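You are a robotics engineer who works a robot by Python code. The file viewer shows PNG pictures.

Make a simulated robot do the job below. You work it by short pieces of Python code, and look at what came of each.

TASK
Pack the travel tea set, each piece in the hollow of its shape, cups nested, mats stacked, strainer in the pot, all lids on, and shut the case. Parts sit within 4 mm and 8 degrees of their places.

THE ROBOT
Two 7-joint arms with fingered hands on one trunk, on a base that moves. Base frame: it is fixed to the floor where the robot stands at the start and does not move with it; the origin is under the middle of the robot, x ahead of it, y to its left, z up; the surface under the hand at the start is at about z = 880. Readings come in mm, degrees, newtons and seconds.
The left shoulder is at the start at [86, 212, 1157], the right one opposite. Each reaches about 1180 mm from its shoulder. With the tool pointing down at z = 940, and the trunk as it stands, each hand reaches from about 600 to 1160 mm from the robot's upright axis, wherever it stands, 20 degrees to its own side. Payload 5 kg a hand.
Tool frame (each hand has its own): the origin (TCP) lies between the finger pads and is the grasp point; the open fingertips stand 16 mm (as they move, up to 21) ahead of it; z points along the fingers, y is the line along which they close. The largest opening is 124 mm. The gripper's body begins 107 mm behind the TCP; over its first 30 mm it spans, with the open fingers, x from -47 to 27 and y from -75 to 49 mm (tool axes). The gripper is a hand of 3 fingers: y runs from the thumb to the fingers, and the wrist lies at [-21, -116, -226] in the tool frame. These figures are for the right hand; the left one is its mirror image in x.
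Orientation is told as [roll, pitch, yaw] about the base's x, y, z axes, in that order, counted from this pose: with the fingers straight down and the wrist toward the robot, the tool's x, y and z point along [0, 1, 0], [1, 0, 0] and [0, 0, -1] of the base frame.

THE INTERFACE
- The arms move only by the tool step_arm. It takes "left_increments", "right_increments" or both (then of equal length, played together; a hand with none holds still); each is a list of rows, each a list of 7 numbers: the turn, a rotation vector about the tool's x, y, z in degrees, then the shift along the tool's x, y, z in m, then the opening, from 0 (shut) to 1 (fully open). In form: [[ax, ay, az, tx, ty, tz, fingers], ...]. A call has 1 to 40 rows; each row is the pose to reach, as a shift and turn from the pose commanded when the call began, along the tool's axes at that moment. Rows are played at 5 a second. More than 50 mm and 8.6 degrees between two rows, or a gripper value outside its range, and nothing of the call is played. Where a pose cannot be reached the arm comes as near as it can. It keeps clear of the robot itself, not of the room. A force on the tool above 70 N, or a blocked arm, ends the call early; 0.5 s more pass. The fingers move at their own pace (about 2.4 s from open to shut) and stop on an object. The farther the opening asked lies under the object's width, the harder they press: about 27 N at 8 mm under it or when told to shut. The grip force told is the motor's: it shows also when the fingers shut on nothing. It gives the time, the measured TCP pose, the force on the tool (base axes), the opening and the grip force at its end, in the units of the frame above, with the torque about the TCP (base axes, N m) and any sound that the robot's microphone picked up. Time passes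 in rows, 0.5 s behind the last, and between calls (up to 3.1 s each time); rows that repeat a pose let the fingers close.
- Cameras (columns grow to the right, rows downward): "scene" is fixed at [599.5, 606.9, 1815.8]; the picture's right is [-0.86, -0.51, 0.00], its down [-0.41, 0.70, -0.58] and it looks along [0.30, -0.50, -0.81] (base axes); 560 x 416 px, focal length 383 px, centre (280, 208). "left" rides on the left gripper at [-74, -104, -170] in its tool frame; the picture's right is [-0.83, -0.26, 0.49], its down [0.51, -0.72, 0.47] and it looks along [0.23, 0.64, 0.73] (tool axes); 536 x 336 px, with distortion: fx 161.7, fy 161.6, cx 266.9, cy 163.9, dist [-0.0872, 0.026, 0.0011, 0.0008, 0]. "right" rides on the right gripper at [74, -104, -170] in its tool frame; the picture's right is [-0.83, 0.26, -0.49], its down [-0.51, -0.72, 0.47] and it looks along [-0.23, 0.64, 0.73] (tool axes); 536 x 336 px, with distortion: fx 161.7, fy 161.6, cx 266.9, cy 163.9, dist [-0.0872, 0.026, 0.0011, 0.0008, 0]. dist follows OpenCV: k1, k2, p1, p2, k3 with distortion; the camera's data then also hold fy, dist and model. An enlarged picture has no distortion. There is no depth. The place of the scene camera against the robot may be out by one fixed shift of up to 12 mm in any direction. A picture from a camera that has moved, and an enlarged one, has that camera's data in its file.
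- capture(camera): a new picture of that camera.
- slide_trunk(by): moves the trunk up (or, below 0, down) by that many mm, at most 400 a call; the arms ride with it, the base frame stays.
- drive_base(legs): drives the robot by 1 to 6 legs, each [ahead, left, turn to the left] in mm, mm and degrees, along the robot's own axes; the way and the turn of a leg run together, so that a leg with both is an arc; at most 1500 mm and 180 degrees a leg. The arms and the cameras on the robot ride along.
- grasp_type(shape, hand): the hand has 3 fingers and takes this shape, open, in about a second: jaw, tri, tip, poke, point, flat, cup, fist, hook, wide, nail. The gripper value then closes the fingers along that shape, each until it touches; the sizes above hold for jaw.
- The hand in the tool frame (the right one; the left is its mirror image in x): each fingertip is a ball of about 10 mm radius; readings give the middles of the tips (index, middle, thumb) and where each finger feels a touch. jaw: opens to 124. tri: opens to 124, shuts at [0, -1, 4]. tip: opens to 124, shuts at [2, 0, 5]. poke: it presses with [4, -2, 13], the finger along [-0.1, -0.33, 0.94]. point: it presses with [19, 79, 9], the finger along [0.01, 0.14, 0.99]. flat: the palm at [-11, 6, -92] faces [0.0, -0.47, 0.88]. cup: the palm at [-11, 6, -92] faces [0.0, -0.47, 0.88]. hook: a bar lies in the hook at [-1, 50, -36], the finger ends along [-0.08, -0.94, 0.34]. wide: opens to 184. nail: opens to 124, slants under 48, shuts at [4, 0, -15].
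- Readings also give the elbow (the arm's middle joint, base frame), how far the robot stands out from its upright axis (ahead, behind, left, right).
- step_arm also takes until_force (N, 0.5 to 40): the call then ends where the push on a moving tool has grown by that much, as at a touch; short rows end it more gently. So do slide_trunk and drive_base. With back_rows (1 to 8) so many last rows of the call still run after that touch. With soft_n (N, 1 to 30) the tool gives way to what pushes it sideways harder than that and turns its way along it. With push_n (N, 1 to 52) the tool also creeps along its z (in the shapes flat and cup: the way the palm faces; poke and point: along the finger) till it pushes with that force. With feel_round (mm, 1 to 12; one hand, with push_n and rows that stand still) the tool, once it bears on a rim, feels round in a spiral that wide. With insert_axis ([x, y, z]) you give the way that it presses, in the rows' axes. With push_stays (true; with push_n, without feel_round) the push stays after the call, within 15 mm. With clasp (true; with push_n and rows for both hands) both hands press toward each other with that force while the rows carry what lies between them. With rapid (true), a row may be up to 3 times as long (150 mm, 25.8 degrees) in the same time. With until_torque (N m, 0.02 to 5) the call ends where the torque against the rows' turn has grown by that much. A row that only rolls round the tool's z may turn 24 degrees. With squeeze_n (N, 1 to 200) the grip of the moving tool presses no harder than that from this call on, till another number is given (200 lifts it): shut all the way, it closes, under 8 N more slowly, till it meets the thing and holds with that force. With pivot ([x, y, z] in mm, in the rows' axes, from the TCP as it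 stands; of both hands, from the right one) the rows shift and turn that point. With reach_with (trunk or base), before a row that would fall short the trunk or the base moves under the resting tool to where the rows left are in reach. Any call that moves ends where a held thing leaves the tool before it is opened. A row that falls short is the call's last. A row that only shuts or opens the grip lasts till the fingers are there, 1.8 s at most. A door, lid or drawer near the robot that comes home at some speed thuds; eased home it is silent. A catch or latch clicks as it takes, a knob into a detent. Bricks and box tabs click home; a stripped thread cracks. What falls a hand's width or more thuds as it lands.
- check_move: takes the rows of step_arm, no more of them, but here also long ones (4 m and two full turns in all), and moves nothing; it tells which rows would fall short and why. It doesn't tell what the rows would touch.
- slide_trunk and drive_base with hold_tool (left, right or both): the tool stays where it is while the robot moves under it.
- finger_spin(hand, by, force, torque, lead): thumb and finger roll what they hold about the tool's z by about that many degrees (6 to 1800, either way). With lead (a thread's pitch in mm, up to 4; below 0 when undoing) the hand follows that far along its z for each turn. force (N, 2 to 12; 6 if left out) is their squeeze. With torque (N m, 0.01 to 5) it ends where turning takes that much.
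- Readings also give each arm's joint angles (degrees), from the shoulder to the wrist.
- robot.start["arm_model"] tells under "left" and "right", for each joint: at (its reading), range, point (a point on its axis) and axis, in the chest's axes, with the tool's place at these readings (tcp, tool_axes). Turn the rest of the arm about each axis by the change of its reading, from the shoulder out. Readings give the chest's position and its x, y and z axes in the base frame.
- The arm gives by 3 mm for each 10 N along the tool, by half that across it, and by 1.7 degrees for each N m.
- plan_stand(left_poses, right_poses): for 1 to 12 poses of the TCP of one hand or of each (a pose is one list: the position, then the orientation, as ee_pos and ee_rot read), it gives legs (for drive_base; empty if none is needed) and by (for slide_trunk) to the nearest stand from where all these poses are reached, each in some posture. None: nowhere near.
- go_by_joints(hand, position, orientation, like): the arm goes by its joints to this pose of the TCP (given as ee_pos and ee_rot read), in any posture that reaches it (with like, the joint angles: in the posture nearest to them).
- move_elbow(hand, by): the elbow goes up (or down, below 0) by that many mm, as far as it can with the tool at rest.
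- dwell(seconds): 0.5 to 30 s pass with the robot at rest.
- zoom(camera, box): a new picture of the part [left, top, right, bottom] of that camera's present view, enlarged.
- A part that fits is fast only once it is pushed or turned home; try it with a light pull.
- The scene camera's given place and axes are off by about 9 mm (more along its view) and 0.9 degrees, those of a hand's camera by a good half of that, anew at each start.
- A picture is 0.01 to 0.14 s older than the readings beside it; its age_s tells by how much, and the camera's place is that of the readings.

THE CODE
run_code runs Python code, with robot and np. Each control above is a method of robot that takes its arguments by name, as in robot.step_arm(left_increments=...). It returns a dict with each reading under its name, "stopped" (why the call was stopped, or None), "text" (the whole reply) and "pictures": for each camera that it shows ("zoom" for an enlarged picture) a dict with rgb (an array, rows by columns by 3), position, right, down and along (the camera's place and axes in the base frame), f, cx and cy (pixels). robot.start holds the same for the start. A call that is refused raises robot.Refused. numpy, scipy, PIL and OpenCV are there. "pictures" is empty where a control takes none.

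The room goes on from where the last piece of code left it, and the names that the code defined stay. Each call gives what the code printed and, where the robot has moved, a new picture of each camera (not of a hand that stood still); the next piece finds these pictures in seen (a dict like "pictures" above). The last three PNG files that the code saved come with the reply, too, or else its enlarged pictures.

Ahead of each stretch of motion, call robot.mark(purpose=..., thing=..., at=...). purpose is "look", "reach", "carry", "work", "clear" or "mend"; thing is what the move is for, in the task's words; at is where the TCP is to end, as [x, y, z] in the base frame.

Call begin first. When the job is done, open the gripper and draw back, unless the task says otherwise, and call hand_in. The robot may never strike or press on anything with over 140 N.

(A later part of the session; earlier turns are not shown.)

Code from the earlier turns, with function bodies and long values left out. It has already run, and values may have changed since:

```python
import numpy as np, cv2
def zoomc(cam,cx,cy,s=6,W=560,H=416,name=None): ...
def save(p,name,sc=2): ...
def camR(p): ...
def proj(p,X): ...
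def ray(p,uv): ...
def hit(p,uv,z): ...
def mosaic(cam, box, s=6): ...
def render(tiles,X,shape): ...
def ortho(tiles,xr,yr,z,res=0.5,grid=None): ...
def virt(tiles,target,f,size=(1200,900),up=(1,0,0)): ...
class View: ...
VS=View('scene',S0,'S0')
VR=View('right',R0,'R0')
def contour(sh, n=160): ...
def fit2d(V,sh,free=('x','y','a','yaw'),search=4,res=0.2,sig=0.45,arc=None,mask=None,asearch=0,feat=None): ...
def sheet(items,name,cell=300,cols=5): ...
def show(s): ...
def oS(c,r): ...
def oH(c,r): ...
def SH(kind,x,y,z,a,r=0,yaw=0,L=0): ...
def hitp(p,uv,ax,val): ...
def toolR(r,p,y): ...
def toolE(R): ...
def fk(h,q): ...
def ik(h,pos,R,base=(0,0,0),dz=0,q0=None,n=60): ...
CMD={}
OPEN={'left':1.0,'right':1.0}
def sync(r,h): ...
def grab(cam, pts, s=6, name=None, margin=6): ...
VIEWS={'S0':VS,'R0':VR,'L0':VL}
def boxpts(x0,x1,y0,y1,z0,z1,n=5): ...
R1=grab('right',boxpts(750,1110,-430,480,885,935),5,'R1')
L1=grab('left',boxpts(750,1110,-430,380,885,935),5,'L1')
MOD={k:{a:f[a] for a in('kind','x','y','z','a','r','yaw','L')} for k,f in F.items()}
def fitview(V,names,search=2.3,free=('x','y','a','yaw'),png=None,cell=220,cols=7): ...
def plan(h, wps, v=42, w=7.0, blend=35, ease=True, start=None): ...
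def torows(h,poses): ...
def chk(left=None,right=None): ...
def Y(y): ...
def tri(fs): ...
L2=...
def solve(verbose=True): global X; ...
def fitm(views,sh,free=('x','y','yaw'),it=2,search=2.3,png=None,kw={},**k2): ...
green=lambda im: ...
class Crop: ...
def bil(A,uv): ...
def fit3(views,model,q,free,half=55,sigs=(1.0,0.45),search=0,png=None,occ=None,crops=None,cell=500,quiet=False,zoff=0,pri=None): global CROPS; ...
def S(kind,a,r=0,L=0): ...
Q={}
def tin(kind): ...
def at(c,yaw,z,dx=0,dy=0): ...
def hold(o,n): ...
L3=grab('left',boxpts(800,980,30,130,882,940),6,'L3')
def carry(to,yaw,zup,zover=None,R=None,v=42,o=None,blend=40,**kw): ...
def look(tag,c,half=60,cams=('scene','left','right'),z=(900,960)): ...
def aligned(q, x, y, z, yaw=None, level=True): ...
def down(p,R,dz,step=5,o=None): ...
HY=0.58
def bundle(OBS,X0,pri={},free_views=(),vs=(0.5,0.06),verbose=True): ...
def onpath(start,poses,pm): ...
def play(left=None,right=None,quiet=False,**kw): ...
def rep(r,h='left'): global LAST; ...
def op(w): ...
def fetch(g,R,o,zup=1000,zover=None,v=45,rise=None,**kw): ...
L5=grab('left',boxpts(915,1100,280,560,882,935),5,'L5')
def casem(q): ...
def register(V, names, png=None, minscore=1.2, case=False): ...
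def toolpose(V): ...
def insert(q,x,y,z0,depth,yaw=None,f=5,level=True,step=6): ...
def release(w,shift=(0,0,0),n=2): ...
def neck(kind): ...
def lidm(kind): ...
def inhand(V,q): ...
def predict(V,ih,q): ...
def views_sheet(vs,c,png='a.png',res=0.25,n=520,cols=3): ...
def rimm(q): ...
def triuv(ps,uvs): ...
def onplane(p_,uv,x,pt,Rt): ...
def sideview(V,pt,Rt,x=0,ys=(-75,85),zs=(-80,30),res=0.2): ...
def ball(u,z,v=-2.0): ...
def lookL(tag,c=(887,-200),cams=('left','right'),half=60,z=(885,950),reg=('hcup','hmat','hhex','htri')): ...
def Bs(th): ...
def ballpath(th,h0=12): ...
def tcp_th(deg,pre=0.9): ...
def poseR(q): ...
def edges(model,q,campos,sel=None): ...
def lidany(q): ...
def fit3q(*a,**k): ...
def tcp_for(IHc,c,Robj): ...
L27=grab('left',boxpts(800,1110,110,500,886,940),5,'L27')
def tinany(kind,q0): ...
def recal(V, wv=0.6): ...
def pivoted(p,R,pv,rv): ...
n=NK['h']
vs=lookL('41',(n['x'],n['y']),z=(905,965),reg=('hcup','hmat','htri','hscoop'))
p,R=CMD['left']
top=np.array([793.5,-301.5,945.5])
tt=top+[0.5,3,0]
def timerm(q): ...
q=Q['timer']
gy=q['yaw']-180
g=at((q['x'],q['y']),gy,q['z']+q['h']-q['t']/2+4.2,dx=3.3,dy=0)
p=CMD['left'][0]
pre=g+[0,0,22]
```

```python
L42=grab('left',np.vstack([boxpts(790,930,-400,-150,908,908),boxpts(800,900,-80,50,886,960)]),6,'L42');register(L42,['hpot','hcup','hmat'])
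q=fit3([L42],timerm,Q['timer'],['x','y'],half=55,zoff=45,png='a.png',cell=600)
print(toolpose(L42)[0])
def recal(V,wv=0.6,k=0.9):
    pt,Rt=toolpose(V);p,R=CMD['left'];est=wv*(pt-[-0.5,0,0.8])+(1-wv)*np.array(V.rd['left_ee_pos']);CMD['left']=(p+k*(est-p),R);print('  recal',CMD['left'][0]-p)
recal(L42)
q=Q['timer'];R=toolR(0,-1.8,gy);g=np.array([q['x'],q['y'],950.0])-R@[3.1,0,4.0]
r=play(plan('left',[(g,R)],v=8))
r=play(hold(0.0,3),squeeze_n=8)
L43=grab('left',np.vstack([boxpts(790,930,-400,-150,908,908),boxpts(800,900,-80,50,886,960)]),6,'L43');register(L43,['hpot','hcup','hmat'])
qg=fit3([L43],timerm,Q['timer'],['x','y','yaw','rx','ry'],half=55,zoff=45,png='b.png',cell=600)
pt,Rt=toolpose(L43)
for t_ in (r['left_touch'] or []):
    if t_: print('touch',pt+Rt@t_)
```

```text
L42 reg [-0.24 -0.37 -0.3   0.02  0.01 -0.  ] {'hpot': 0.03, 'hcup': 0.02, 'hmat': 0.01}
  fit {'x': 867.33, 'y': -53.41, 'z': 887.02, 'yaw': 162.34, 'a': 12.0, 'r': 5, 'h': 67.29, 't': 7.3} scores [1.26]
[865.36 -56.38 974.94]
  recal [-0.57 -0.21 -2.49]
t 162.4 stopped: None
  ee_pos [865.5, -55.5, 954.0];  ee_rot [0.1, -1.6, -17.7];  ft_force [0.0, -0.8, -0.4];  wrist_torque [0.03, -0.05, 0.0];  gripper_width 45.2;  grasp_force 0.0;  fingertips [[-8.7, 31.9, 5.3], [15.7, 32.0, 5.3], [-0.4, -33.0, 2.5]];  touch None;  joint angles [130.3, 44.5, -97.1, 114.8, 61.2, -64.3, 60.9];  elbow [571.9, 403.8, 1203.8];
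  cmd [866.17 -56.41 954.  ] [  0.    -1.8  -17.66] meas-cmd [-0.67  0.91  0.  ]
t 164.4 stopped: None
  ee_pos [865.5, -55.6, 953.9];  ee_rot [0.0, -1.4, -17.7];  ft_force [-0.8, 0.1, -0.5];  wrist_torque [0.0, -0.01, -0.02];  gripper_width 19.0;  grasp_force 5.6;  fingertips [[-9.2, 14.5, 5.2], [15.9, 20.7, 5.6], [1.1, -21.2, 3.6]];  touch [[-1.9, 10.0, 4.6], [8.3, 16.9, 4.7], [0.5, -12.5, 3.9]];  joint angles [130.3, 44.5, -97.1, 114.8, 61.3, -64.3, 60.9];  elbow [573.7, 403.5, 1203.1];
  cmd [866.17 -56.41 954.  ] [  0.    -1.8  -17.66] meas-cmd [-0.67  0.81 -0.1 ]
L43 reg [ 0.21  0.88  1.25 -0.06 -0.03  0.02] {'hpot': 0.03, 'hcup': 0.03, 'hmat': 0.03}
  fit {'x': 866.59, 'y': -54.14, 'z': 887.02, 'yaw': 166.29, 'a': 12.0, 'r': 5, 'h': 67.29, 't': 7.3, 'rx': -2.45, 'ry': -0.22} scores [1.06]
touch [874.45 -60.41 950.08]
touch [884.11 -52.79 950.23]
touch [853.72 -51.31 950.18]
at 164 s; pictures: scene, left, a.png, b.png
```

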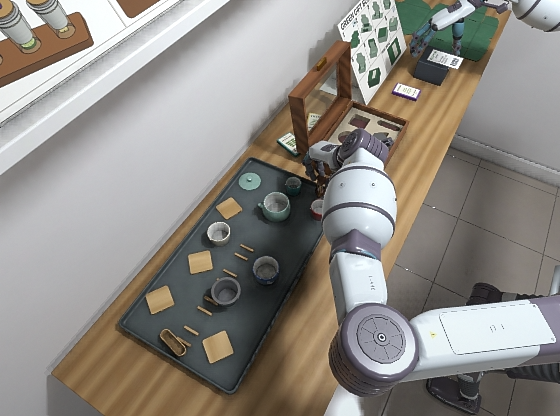

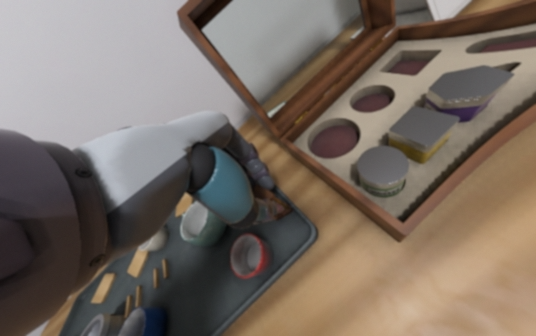

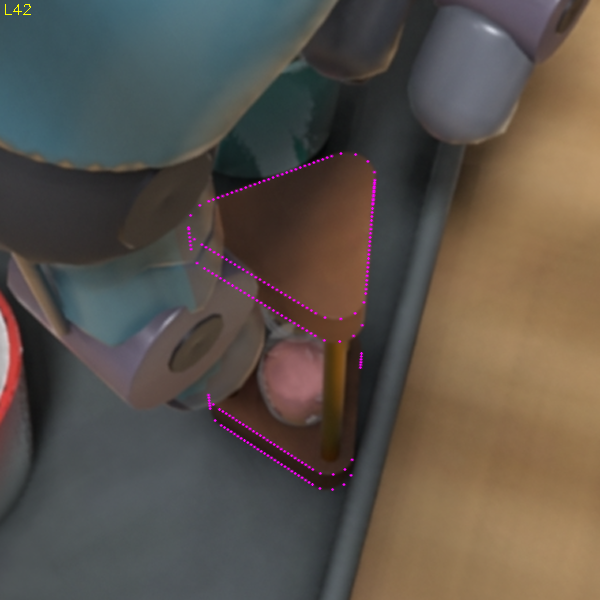

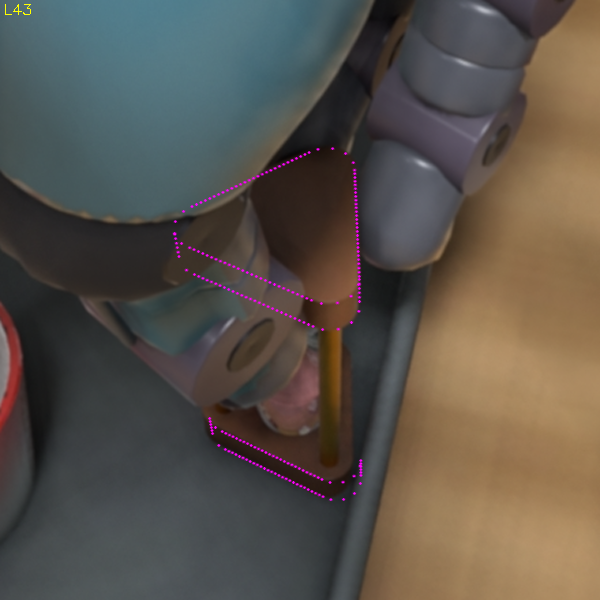

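```python
IH=inhand(L43,dict(qg,rx=-1.5,ry=0));hh=MOD['htri']
pe,Re=tcp_for(IH,(hh['x'],hh['y'],914),poseR(dict(yaw=180+HY)));print(pe,toolE(Re))
robot.mark(purpose='carry',thing='the sand timer',at=(pe-[0,0,26]).tolist())
r=carry(pe,0,1040,1035,R=Re,v=35,blend=25)
vs=lookL('44',(hh['x'],hh['y']),z=(905,995),reg=('hcup','hmat','hscoop','hpot'))
q=fit3(vs,timerm,predict(vs[0],IH,qg),['x','y','z','rx','ry','yaw'],zoff=30,half=55,search=1.5,png='a.png',cell=700)
print(hh['x'],hh['y'])
```

```text
[ 792.91 -363.22  981.34] [ 1.78 -1.12 -3.39]
t 167.8 stopped: None
  ee_pos [792.9, -361.7, 981.7];  ee_rot [1.8, -1.0, -3.5];  ft_force [0.4, -0.4, -0.7];  wrist_torque [0.0, 0.02, 0.01];  gripper_width 19.5;  grasp_force 8.2;  fingertips [[-7.7, 13.9, 5.0], [15.5, 19.4, 4.4], [-0.5, -21.3, 3.6]];  touch [[-2.2, 9.8, 4.0], [8.9, 17.5, 3.8], [-0.1, -13.2, 2.9]];  joint angles [134.9, 5.1, -96.5, 101.4, 63.1, -86.3, 94.6];  elbow [677.6, 101.9, 1256.4];
  cmd [ 792.91 -363.22  981.34] [ 1.78 -1.12 -3.39] meas-cmd [-0.01  1.52  0.36]
L44 reg [ 0.52 -0.19 -0.18 -0.05 -0.02 -0.08] {'hmat': 0.17, 'hscoop': 0.18}
R44 reg [ 0.13  0.52  0.49 -0.03 -0.06 -0.09] {'hcup': 0.2, 'hmat': 0.17, 'hscoop': 0.13}
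  predicted [ 792.88 -357.82  913.95] [   0.34    0.09 -179.39]
  fit {'x': 792.29, 'y': -353.28, 'z': 915.3, 'yaw': -179.89, 'a': 12.0, 'r': 5, 'h': 67.29, 't': 7.3, 'rx': 3.21, 'ry': -0.07} scores [0.94 0.94]
793.3068411927425 -359.83284606566093
at 168 s; pictures: scene, left, a.png
```

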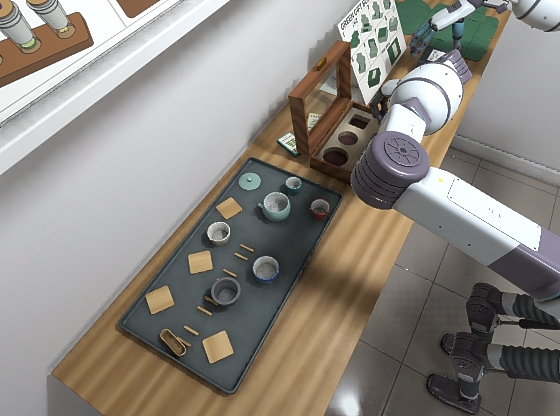

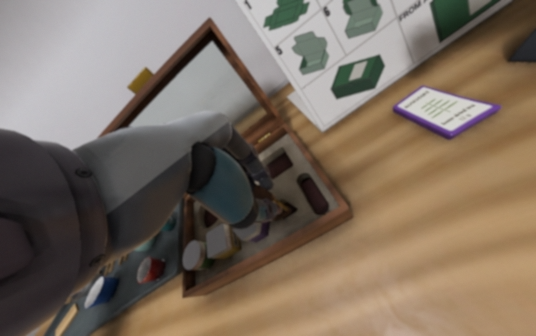

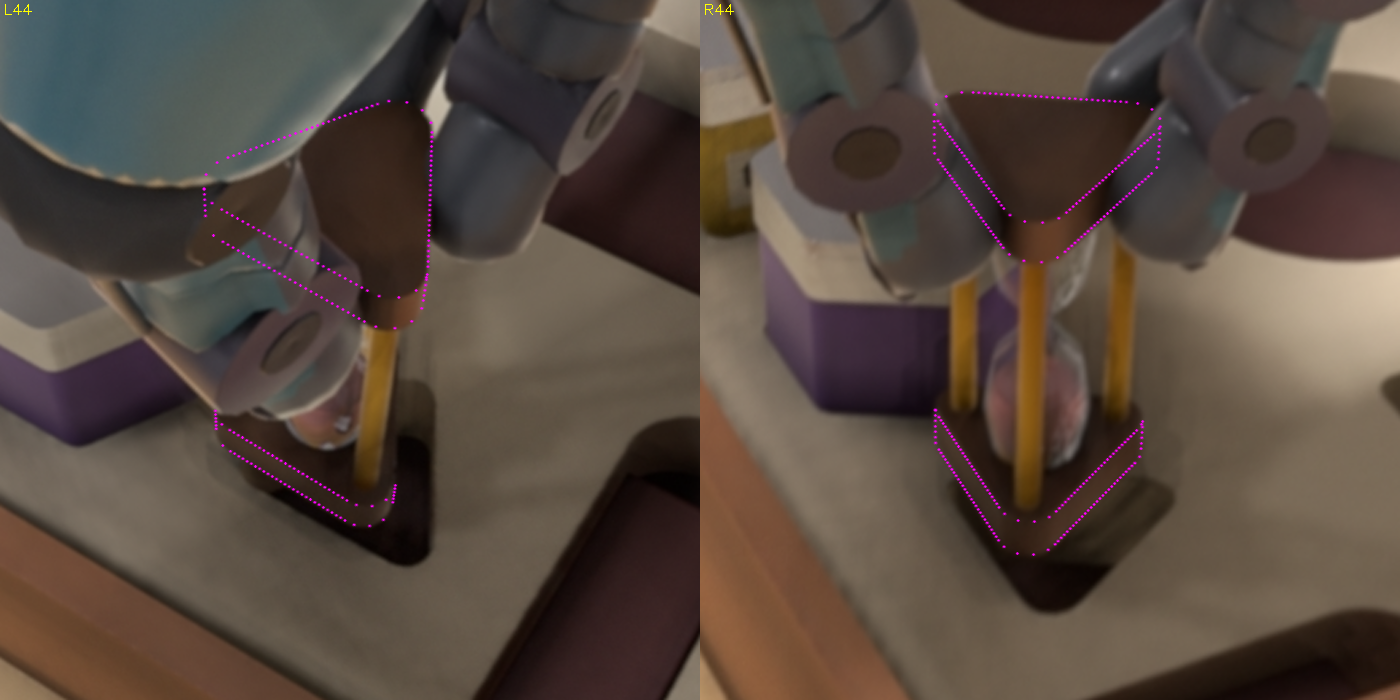

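```python
_contour=contour
def contour(sh,n=160):
    P,N=_contour(sh,n);return P+[sh.get('ox',0),sh.get('oy',0)],N
def timerm2(q):
    out=timerm(q)
    for a in(60,180,300):
        c=dict(S('circ',q['pr']),ox=q['pd']*np.cos(np.radians(a)),oy=q['pd']*np.sin(np.radians(a)));out.append(('sil',c,[(q['pr'],10),(q['pr'],45)],14))
    return out
t0_=fit3([VS,L2,R1],timerm2,dict(Q['timer'],pr=2,pd=13.5),['pr','pd'],half=50,zoff=32);Q['timer']=t0_
crs=[Crop(V,(792,-356,945),55,0.2) for V in vs]
for z in(914,915,916):
    q2=fit3(None,timerm2,dict(q,pr=t0_['pr'],pd=t0_['pd'],z=z,y=q['y']+(q['z']-z)*.8),['x','y','z','rx','ry','yaw'],crops=crs,sigs=(0.6,0.35),png='a.png',cell=700)
print(toolpose(vs[0])[0])
```

```text
fit {'x': 867.24, 'y': -53.49, 'z': 887.02, 'yaw': 162.34, 'a': 12.0, 'r': 5, 'h': 67.29, 't': 7.3, 'pr': 1.89, 'pd': 14.44} scores [1.56 1.49 1.5 ]
  fit {'x': 792.26, 'y': -353.31, 'z': 915.25, 'yaw': -180.24, 'a': 12.0, 'r': 5, 'h': 67.29, 't': 7.3, 'rx': 3.18, 'ry': -0.02, 'pr': 1.89, 'pd': 14.44} scores [0.88 1.  ]
  fit {'x': 792.28, 'y': -353.26, 'z': 915.21, 'yaw': -180.19, 'a': 12.0, 'r': 5, 'h': 67.29, 't': 7.3, 'rx': 3.21, 'ry': -0.02, 'pr': 1.89, 'pd': 14.44} scores [0.88 1.  ]
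  fit {'x': 792.25, 'y': -353.33, 'z': 915.25, 'yaw': -180.27, 'a': 12.0, 'r': 5, 'h': 67.29, 't': 7.3, 'rx': 3.17, 'ry': 0.0, 'pr': 1.89, 'pd': 14.44} scores [0.88 1.  ]
[ 792.6  -361.61  981.27]
at 168 s; pictures: a.png
```

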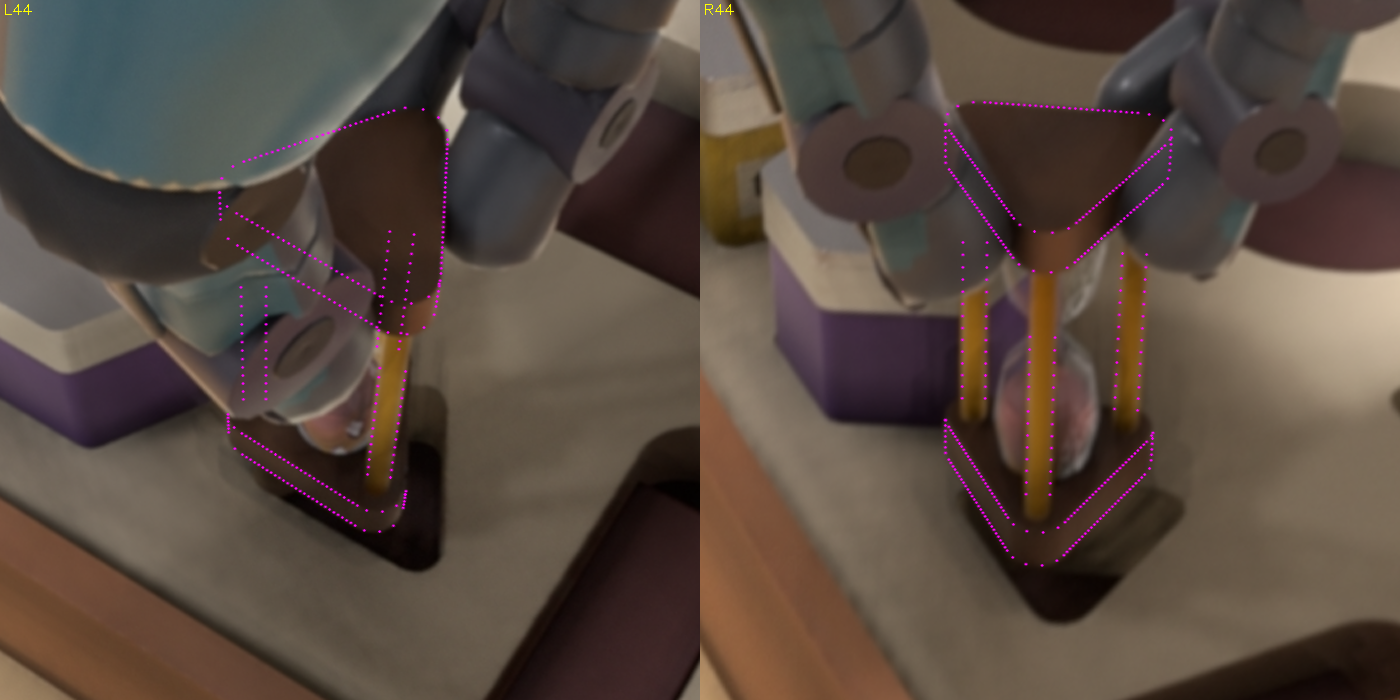

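```python
q=dict(q2,yaw=q2['yaw']+360)
p,R=aligned(q,hh['x'],hh['y'],910.5,180+HY)
r=play(plan('left',[(p,R)],v=4,w=2,ease=False)+[(p,R,0.0)])
vs=lookL('45',(hh['x'],hh['y']),z=(905,995),reg=('hcup','hmat','hscoop'))
q=fit3(None,timerm2,dict(q,x=hh['x'],y=hh['y'],z=910.5,rx=0,ry=0,yaw=180+HY),['x','y','z','rx','ry','yaw'],crops=[Crop(V,(792,-360,942),55,0.2) for V in vs],sigs=(0.8,0.35),png='a.png',cell=600)
if np.hypot(q['x']-hh['x'],q['y']-hh['y'])<2 and abs(q['rx'])<1.5:
    r=insert(q,hh['x'],hh['y'],q['z']-0.5,25.5,yaw=180+HY,f=2.5,step=5)
```

```text
t 168.4 stopped: None
  ee_pos [794.0, -364.7, 977.3];  ee_rot [-1.4, -0.9, -2.5];  ft_force [0.1, -0.9, -0.2];  wrist_torque [-0.01, 0.03, 0.01];  gripper_width 19.5;  grasp_force 7.9;  fingertips [[-7.7, 13.9, 5.0], [15.5, 19.4, 4.4], [-0.5, -21.3, 3.6]];  touch [[-2.3, 9.1, 4.6], [8.6, 17.0, 4.8], [-0.2, -12.7, 3.2]];  joint angles [133.7, 6.0, -95.9, 102.2, 61.8, -85.0, 97.1];  elbow [678.2, 106.9, 1248.4];
  cmd [ 794.06 -366.05  977.03] [-1.38 -1.3  -2.48] meas-cmd [-0.06  1.35  0.27]
L45 reg [ 0.53 -0.23 -0.08  0.01  0.02 -0.  ] {'hscoop': 0.01}
R45 reg [-0.29  0.4   0.68 -0.07 -0.02 -0.01] {'hmat': 0.08, 'hscoop': 0.07}
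  fit {'x': 792.4, 'y': -359.78, 'z': 911.38, 'yaw': 180.95, 'a': 12.0, 'r': 5, 'h': 67.29, 't': 7.3, 'rx': 0.21, 'ry': -0.01, 'pr': 1.89, 'pd': 14.44} scores [0.75 0.92]
t 170.8 stopped: stopped in row 8 (left hand): the force on the tool changed by as much as was asked; the commanded pose now lies on the row's line, as far along as the tool got
  ee_pos [794.2, -365.1, 955.2];  ee_rot [-1.4, -1.1, -2.9];  ft_force [-0.1, 0.7, 0.3];  wrist_torque [0.02, 0.01, -0.02];  gripper_width 19.6;  grasp_force 7.8;  fingertips [[-7.7, 13.0, 4.8], [15.5, 19.4, 4.4], [-0.5, -21.3, 3.6]];  touch [[-1.1, 9.6, 4.0], [9.2, 17.6, 4.2], [0.2, -13.1, 3.3]];  joint angles [132.4, 5.9, -97.2, 102.2, 60.1, -83.8, 97.5];  elbow [681.9, 106.6, 1234.2];
  cmd [ 794.94 -365.88  955.2 ] [-1.6  -1.3  -2.85] meas-cmd [-0.74  0.78  0.  ]
  piece now at z 889.5
at 171 s; pictures: scene, left, a.png
```

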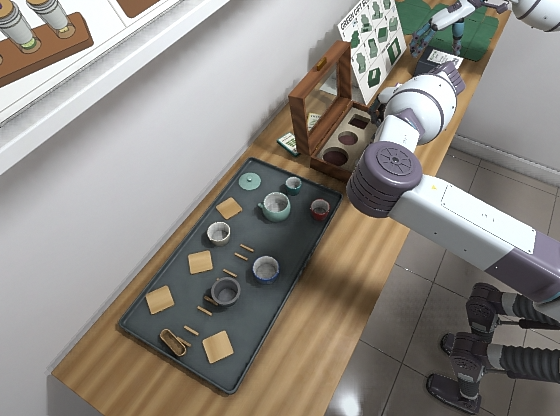

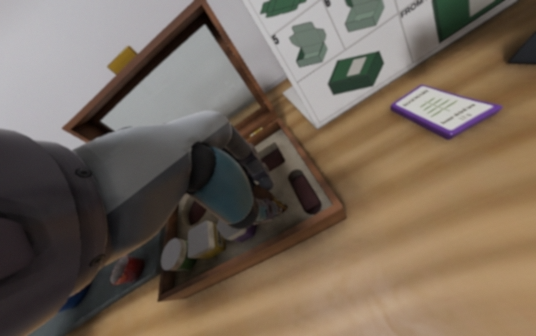

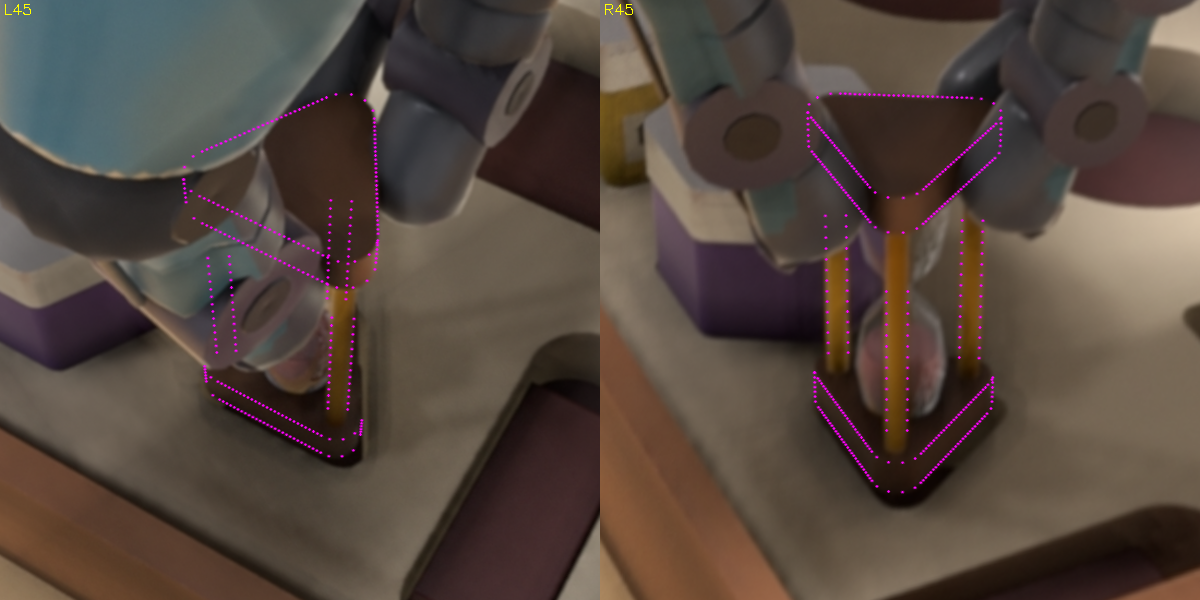

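```python
def scoopm(q): # origin at the middle of the bottom
    return [('top',S('stad',q['a'],0,q['L']),q['h']),('top',S('stad',q['a']-q['w'],0,q['L']),q['h']),('front',S('stad',q['ab'],0,q['L']),0),('sil',S('stad',q['a'],0,q['L']),[(q['ab'],1),(q['a'],q['h']-1)],8)]
VS2=[VS,VR,L5,L27]
Q['scoop']=fit3(VS2,scoopm,dict(x=955.5,y=521,z=886.7,yaw=79.1,a=11.3,ab=11,L=27,h=16,w=2),['x','y','yaw','a','ab','L','h','w'],half=52,zoff=8,search=0,png='a.png',cell=500,sigs=(1.0,0.6,0.4))
def padm(q): return [('top',S('rect',q['a'],0.2,q['L']),0)]
hs=MOD['hscoop']
sheet([(n_,ortho(VIEWS[n_].T(),(745,850),(-463,-358),899,0.2,10)) for n_ in('L40','L4','S0')],'b.png',520,3)
```

```text
fit {'x': 952.92, 'y': 521.06, 'z': 886.7, 'yaw': 79.37, 'a': 11.25, 'ab': 10.25, 'L': 27.13, 'h': 17.84, 'w': -0.03} scores [2.3  1.88 2.07 1.07]
at 171 s; pictures: a.png, b.png
```

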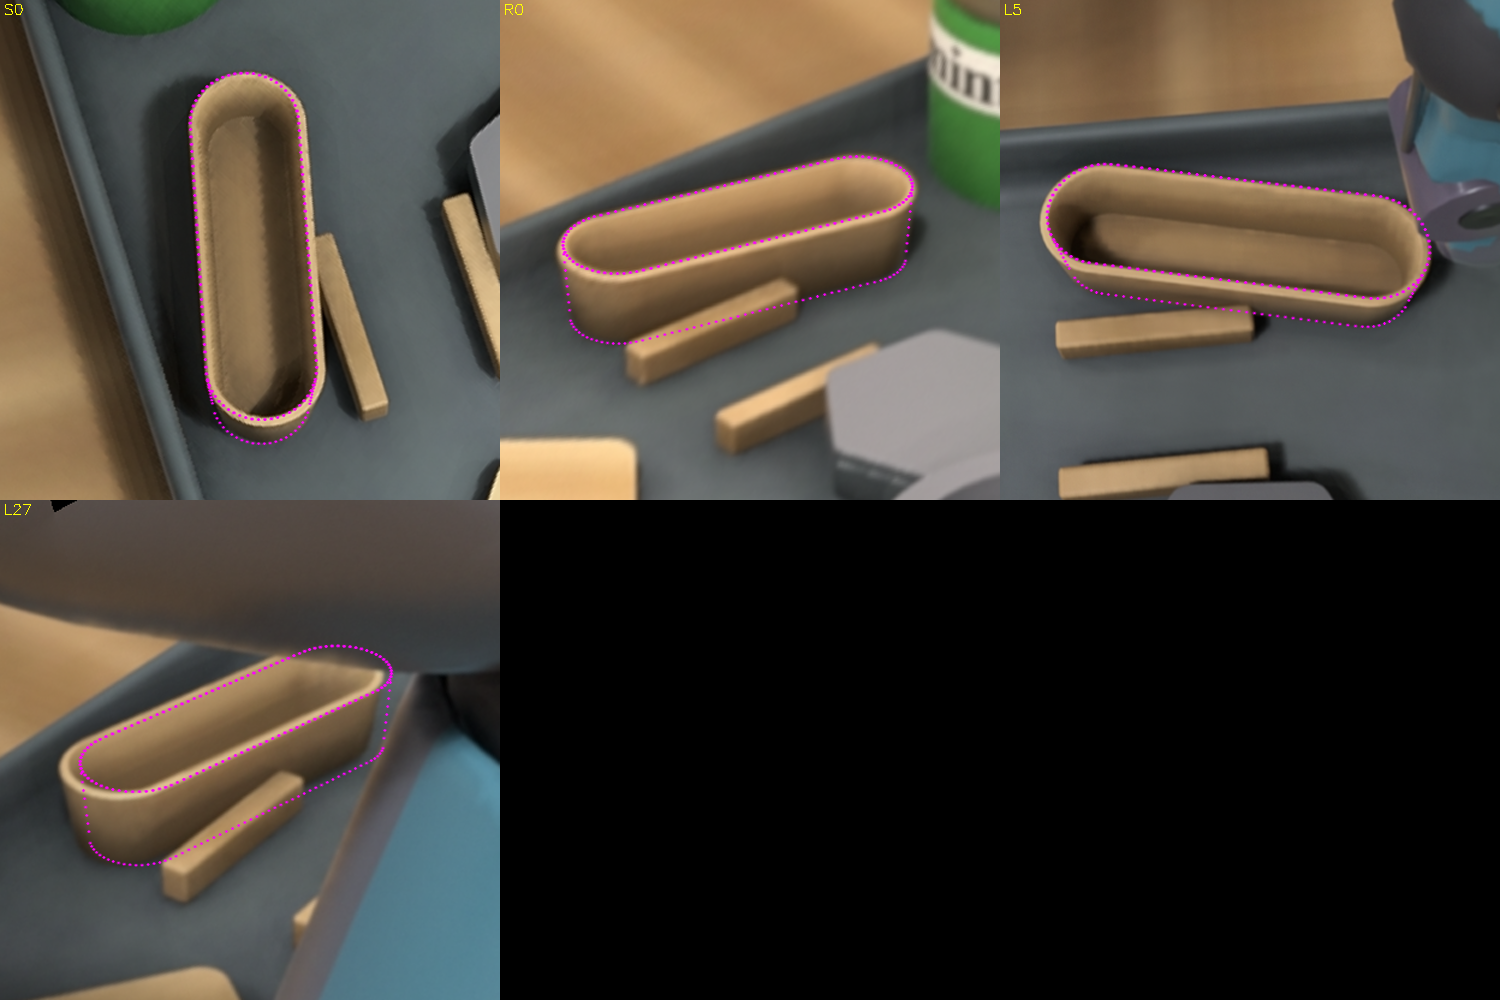

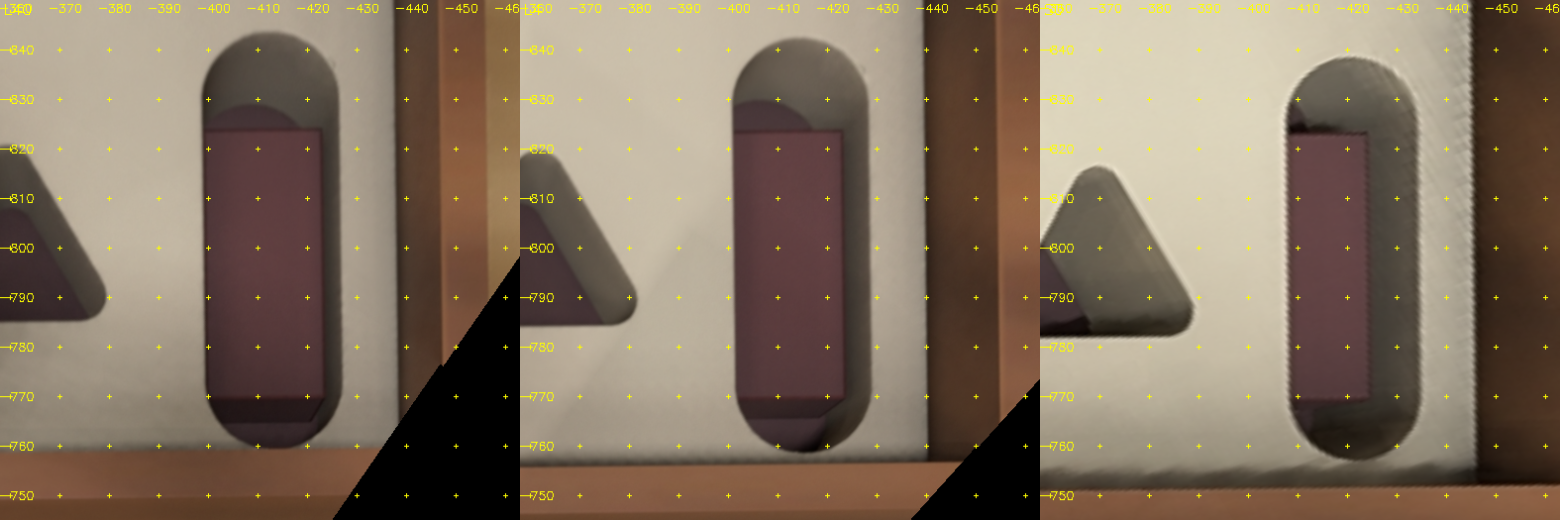

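```python
robot.mark(purpose='clear',thing='the sand timer',at=[795,-366,1000])
r=play(hold(op(44),4),squeeze_n=10)
assert r['left_gripper_width']>36
gy=-10.6;R=toolR(0,-1.5,gy);c=np.array([953.3,520.7,899.8]);g=c-R@[-0.3,-0.6,4.2]
robot.mark(purpose='reach',thing='the scoop',at=g.tolist())
p=CMD['left'][0]
r=play(plan('left',[((p[0],p[1],1005),None,None),((g[0],g[1],990),R,op(100)),(g+[0,0,38],R,op(100))],v=45,blend=25))
r=robot.grasp_type(shape='tip',hand='left');OPEN['left']=1.0
r=play(plan('left',[(g+[0,0,26],R,op(87)),(g+[0,0,20],R,op(87))],v=5)+[(g+[0,0,20],R,op(87))])
L46=grab('left',boxpts(830,1100,280,545,886,905),6,'L46');register(L46,['matA','matB','matD'])
def scoopm(q): return [('top',S('stad',q['a'],0,q['L']),q['h']),('front',S('stad',q['ab'],0,q['L']),0),('sil',S('stad',q['a'],0,q['L']),[(q['ab'],1),(q['a'],q['h']-1)],8)]
Q['scoop']=fit3([VS,VR,L5,L46],scoopm,dict(x=953.3,y=520.3,z=886.7,yaw=79.3,a=11.6,ab=10.3,L=27,h=16.5),['x','y','yaw','a','ab','L','h'],half=52,zoff=8,png='a.png',cell=500,sigs=(0.5,0.35))
```

```text
t 172.7 stopped: None
  ee_pos [794.3, -365.2, 954.8];  ee_rot [-1.4, -1.1, -2.9];  ft_force [-0.2, 0.1, -0.5];  wrist_torque [-0.01, -0.01, 0.0];  gripper_width 43.7;  grasp_force 0.0;  fingertips [[-8.8, 32.1, 4.8], [15.1, 32.7, 4.6], [1.6, -33.6, 4.2]];  touch None;  joint angles [132.4, 5.9, -97.3, 102.2, 60.1, -83.8, 97.5];  elbow [681.9, 106.6, 1234.2];
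  cmd [ 794.94 -365.88  955.2 ] [-1.6  -1.3  -2.85] meas-cmd [-0.64  0.68 -0.4 ]
t 177.9 stopped: None
  ee_pos [954.0, 520.7, 939.3];  ee_rot [0.1, -1.2, -10.8];  ft_force [0.1, -0.5, -0.6];  wrist_torque [-0.02, 0.01, -0.01];  gripper_width 102.0;  grasp_force 0.0;  fingertips [[-8.6, 59.8, 5.0], [15.2, 59.8, 5.0], [0.4, -61.6, 4.2]];  touch None;  joint angles [127.0, 70.7, -95.6, 71.4, 99.8, -51.6, -13.1];  elbow [399.3, 531.3, 1166.7];
  cmd [953.84 520.9  942.01] [  0.   -1.5 -10.6] meas-cmd [ 0.16 -0.2  -2.71]
t 180.7 stopped: None
  ee_pos [954.1, 521.7, 922.2];  ee_rot [0.1, -1.4, -10.8];  ft_force [0.3, 0.1, 0.2];  wrist_torque [0.0, -0.01, 0.03];  gripper_width 89.5;  grasp_force 0.1;  fingertips [[0.4, 54.4, 5.1], [12.7, -4.5, -56.9], [0.1, -54.5, 3.9]];  touch None;  joint angles [125.3, 70.7, -95.5, 71.4, 100.0, -50.0, -13.4];  elbow [399.4, 533.3, 1162.8];
  cmd [953.84 520.9  924.01] [ -0.   -1.5 -10.6] meas-cmd [ 0.26  0.8  -1.81]
L46 reg [-0.43  0.82 -0.54  0.    0.03  0.01] {'matA': 0.04, 'matB': 0.04, 'matD': 0.04}
  fit {'x': 952.24, 'y': 520.38, 'z': 886.7, 'yaw': 79.52, 'a': 12.21, 'ab': 9.77, 'L': 26.96, 'h': 17.41} scores [2.33 1.66 1.96 1.78]
at 181 s; pictures: scene, left, a.png
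```

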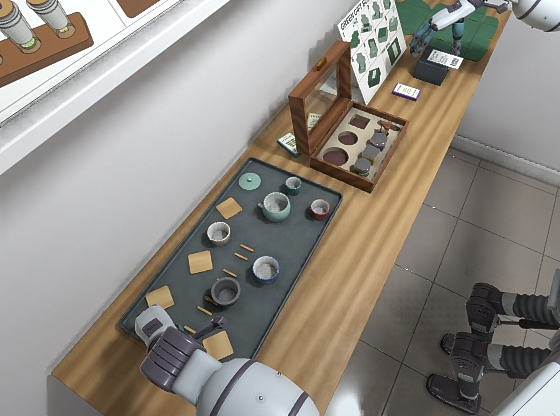

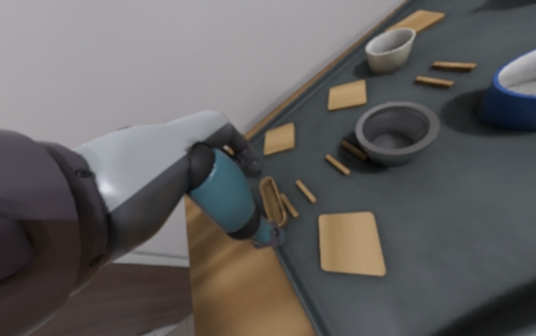

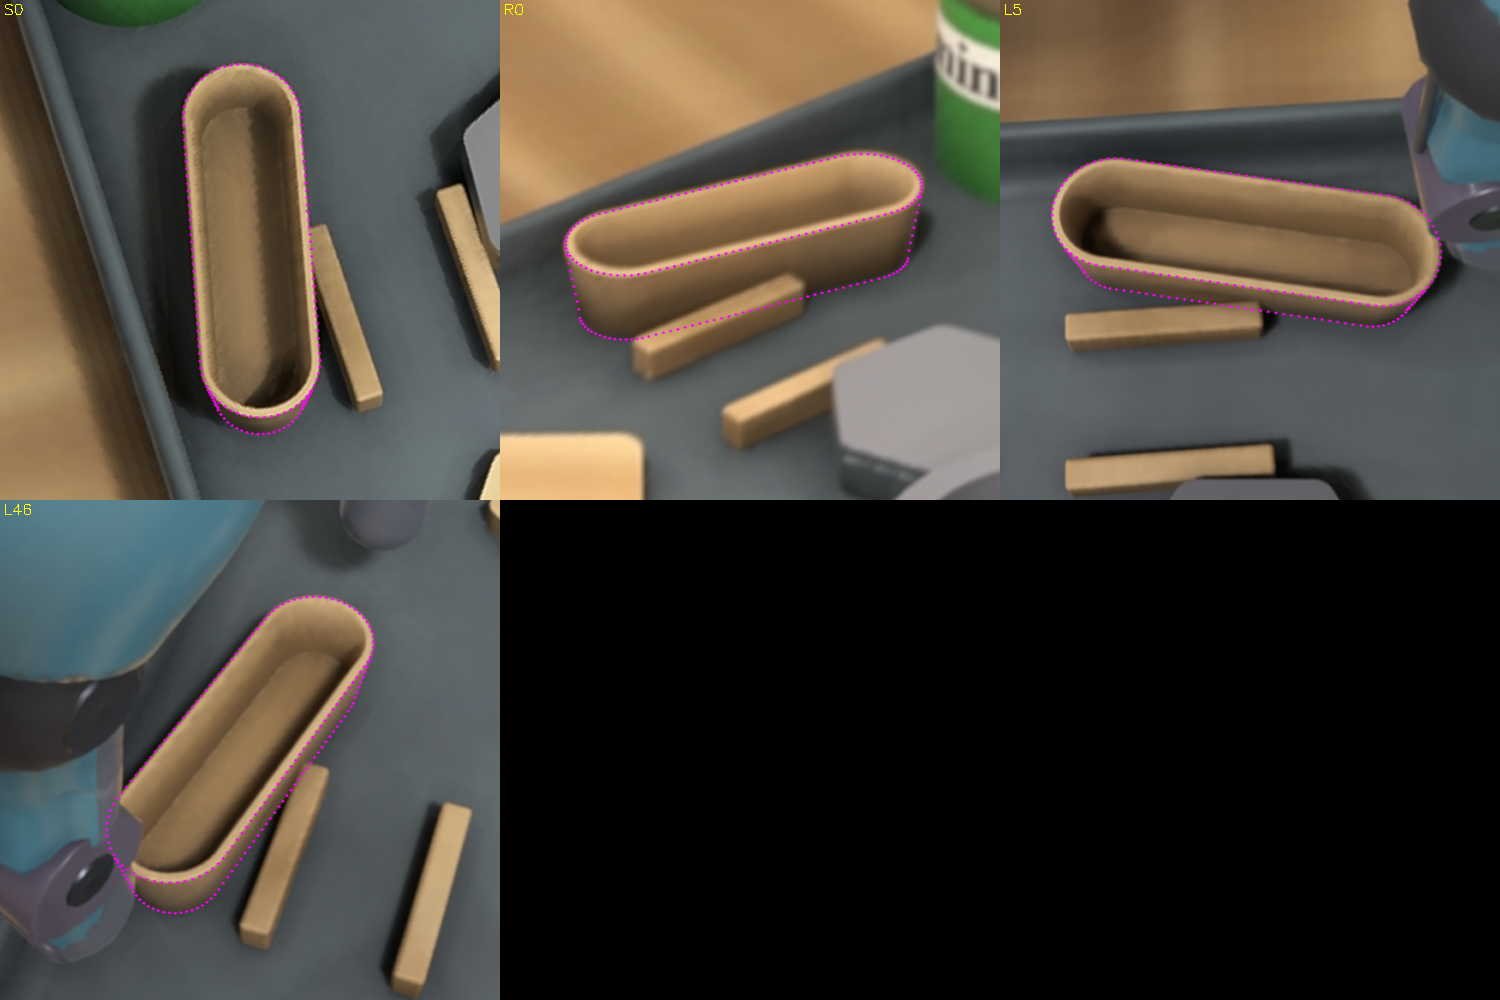

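```python
recal(L46);q=Q['scoop'];gy=q['yaw']-90;R=toolR(0,-1.3,gy);g=np.array([q['x'],q['y'],899.8])-R@[0,-0.4,4.3]
r=play(plan('left',[(g,R)],v=7))
r=play(hold(0.0,3),squeeze_n=6)
L47=grab('left',boxpts(830,1100,280,545,886,905),6,'L47');register(L47,['matA','matB','matD'])
qg=fit3([L47],scoopm,q,['x','y','yaw'],half=55,zoff=8,png='a.png',cell=600,sigs=(0.8,0.35))
pt,Rt=toolpose(L47)
for t_ in (r['left_touch'] or []):
    if t_: print('touch on scoop',poseR(qg).T@(pt+Rt@t_-[qg[k] for k in 'xyz']))
```

```text
recal [ 0.51  0.81 -1.55]
t 181.9 stopped: None
  ee_pos [952.3, 519.8, 903.3];  ee_rot [0.1, -1.3, -10.8];  ft_force [-0.2, 0.0, -0.4];  wrist_torque [0.02, -0.03, 0.0];  gripper_width 89.5;  grasp_force 0.0;  fingertips [[0.4, 54.4, 5.1], [12.7, -4.5, -56.9], [0.1, -54.5, 3.9]];  touch None;  joint angles [123.6, 70.9, -95.4, 71.8, 99.9, -48.4, -13.4];  elbow [397.2, 532.5, 1157.1];
  cmd [952.53 520.32 904.11] [  0.    -1.3  -10.48] meas-cmd [-0.23 -0.52 -0.81]
t 183.6 stopped: None
  ee_pos [952.4, 519.7, 903.5];  ee_rot [0.1, -1.3, -10.8];  ft_force [1.2, -0.1, 0.3];  wrist_torque [0.0, -0.02, 0.02];  gripper_width 72.5;  grasp_force 5.7;  fingertips [[0.8, 43.9, 5.5], [12.5, -4.6, -64.7], [0.0, -47.0, 4.4]];  touch [[-0.2, 37.0, 4.3], None, [-0.7, -39.3, 2.7]];  joint angles [123.6, 70.9, -95.4, 71.8, 99.9, -48.4, -13.4];  elbow [398.3, 536.1, 1156.9];
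  cmd [952.53 520.32 904.11] [  0.    -1.3  -10.48] meas-cmd [-0.13 -0.62 -0.61]
L47 reg [-0.81  0.99  0.67 -0.03 -0.01  0.01] {'matA': 0.03, 'matB': 0.02, 'matD': 0.02}
  fit {'x': 952.97, 'y': 520.46, 'z': 886.7, 'yaw': 79.77, 'a': 12.21, 'ab': 9.77, 'L': 26.96, 'h': 17.41} scores [1.54]
touch on scoop [ -0.54 -36.54  14.8 ]
touch on scoop [-0.36 39.78 14.85]
at 184 s; pictures: scene, left, a.png
```

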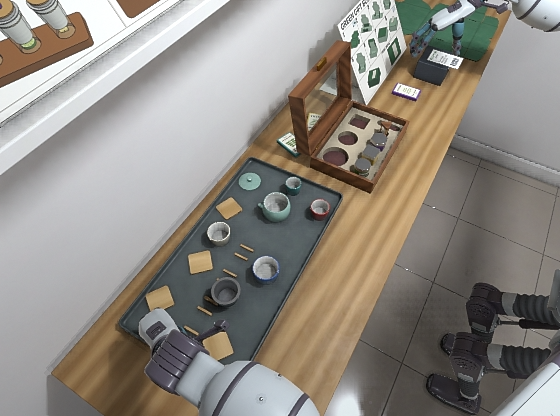

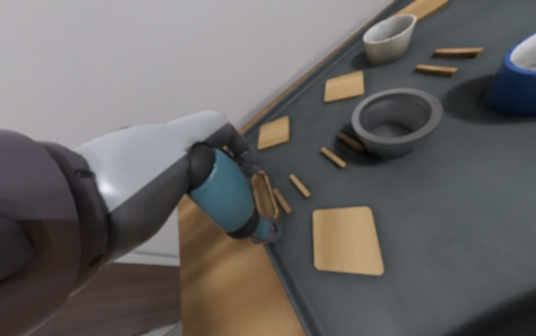

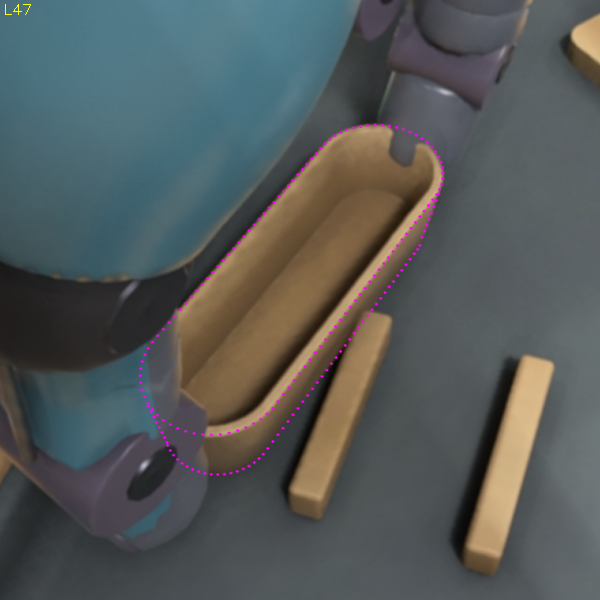

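```python
IH=inhand(L47,qg);hh=MOD['hscoop']
pe,Re=tcp_for(IH,(796.4,hh['y'],921.5),poseR(dict(yaw=90+HY,ry=14)));print(pe,toolE(Re))
robot.mark(purpose='carry',thing='the scoop',at=(pe-[0,0,5]).tolist())
p,R=CMD['left']
rows=plan('left',[((p[0],p[1],1000),None),((pe[0],pe[1],1005),Re),(pe,Re)],v=45,blend=22)
if 'every row is in reach' in chk(rows):
    r=play(rows)
    vs=lookL('48',(hh['x'],hh['y']),z=(905,955),reg=('hcup','hmat','hpot'))
    q=fit3(vs,scoopm,predict(vs[0],IH,qg),['x','y','z','rx','ry','yaw'],zoff=5,half=60,search=1.5,png='a.png',cell=700)
```

```text
[ 800.32 -410.92  939.44] [ 0.38 12.83  0.06]
every row is in reach
left fingertips at the last pose, as now bent (base frame): [[841.0, -411.0, 925.0], [809.0, -399.0, 1004.0], [753.0, -411.0, 947.0]]
t 189.5 stopped: None
  ee_pos [799.1, -411.7, 940.8];  ee_rot [0.4, 12.9, -0.1];  ft_force [-0.3, -0.5, -0.4];  wrist_torque [0.02, -0.01, 0.01];  gripper_width 72.0;  grasp_force 6.3;  fingertips [[0.8, 43.9, 5.5], [12.7, -2.4, -70.9], [0.0, -47.0, 4.4]];  touch [[0.7, 36.5, 4.3], None, [0.1, -38.3, 3.6]];  joint angles [132.7, -1.4, -97.7, 86.9, 76.3, -82.4, 90.0];  elbow [678.8, 43.7, 1235.8];
  cmd [ 800.32 -410.92  939.44] [ 0.38 12.83  0.06] meas-cmd [-1.22 -0.78  1.36]
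L48 no features
code6:59: RuntimeWarning: invalid value encountered in cast
  r0=np.clip(np.floor(r[0]).astype(int),0,A.shape[0]-2);c0=np.clip(np.floor(c[0]).astype(int),0,A.shape[1]-2);fr=(r[0]-r0)[:,None];fc=(c[0]-c0)[:,None]
code6:57: RuntimeWarning: overflow encountered in cast
  P,N=contour(s);P=P[K];N=N[K];r=((xr[1]-P[:,0])/res).astype(np.float32)[None];c=((yr[1]-P[:,1])/res).astype(np.float32)[None]
code6:60: RuntimeWarning: invalid value encountered in add
  return A[r0,c0]*(1-fr)*(1-fc)+A[r0+1,c0]*fr*(1-fc)+A[r0,c0+1]*(1-fr)*fc+A[r0+1,c0+1]*fr*fc
Traceback (most recent call last):
  File "code85", line 9, in <module>
    vs=lookL('48',(hh['x'],hh['y']),z=(905,955),reg=('hcup','hmat','hpot'))
  File "code47", line 6, in lookL
    if V.cam!='scene': register(V,list(reg))
                       ~~~~~~~~^^^^^^^^^^^^^
  File "code28", line 5, in register
    fs={k:fit2d(V,MOD[k],('x','y'),search=2.3 if it==0 else 0,sig=0.55,res=0.25) for k in names}
          ~~~~~^^^^^^^^^^^^^^^^^^^^^^^^^^^^^^^^^^^^^^^^^^^^^^^^^^^^^^^^^^^^^^^^^
  File "code6", line 81, in fit2d
    for p in P[K][::2]: cv2.circle(vis,(int(round((yr[1]-p[1])/res)),int(round((xr[1]-p[0])/res))),1,(255,0,255),-1)
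                        ~~~~~~~~~~^^^^^^^^^^^^^^^^^^^^^^^^^^^^^^^^^^^^^^^^^^^^^^^^^^^^^^^^^^^^^^^^^^^^^^^^^^^^^^^^^^
cv2.error: OpenCV(4.12.0) :-1: error: (-5:Bad argument) in function 'circle'
> Overload resolution failed:
>  - Can't parse 'center'. Sequence item with index 0 has a wrong type
>  - Can't parse 'center'. Sequence item with index 0 has a wrong type
at 189 s; pictures: scene, left, 1122_zoom.png, 1123_zoom.png, 1124_zoom.png
```

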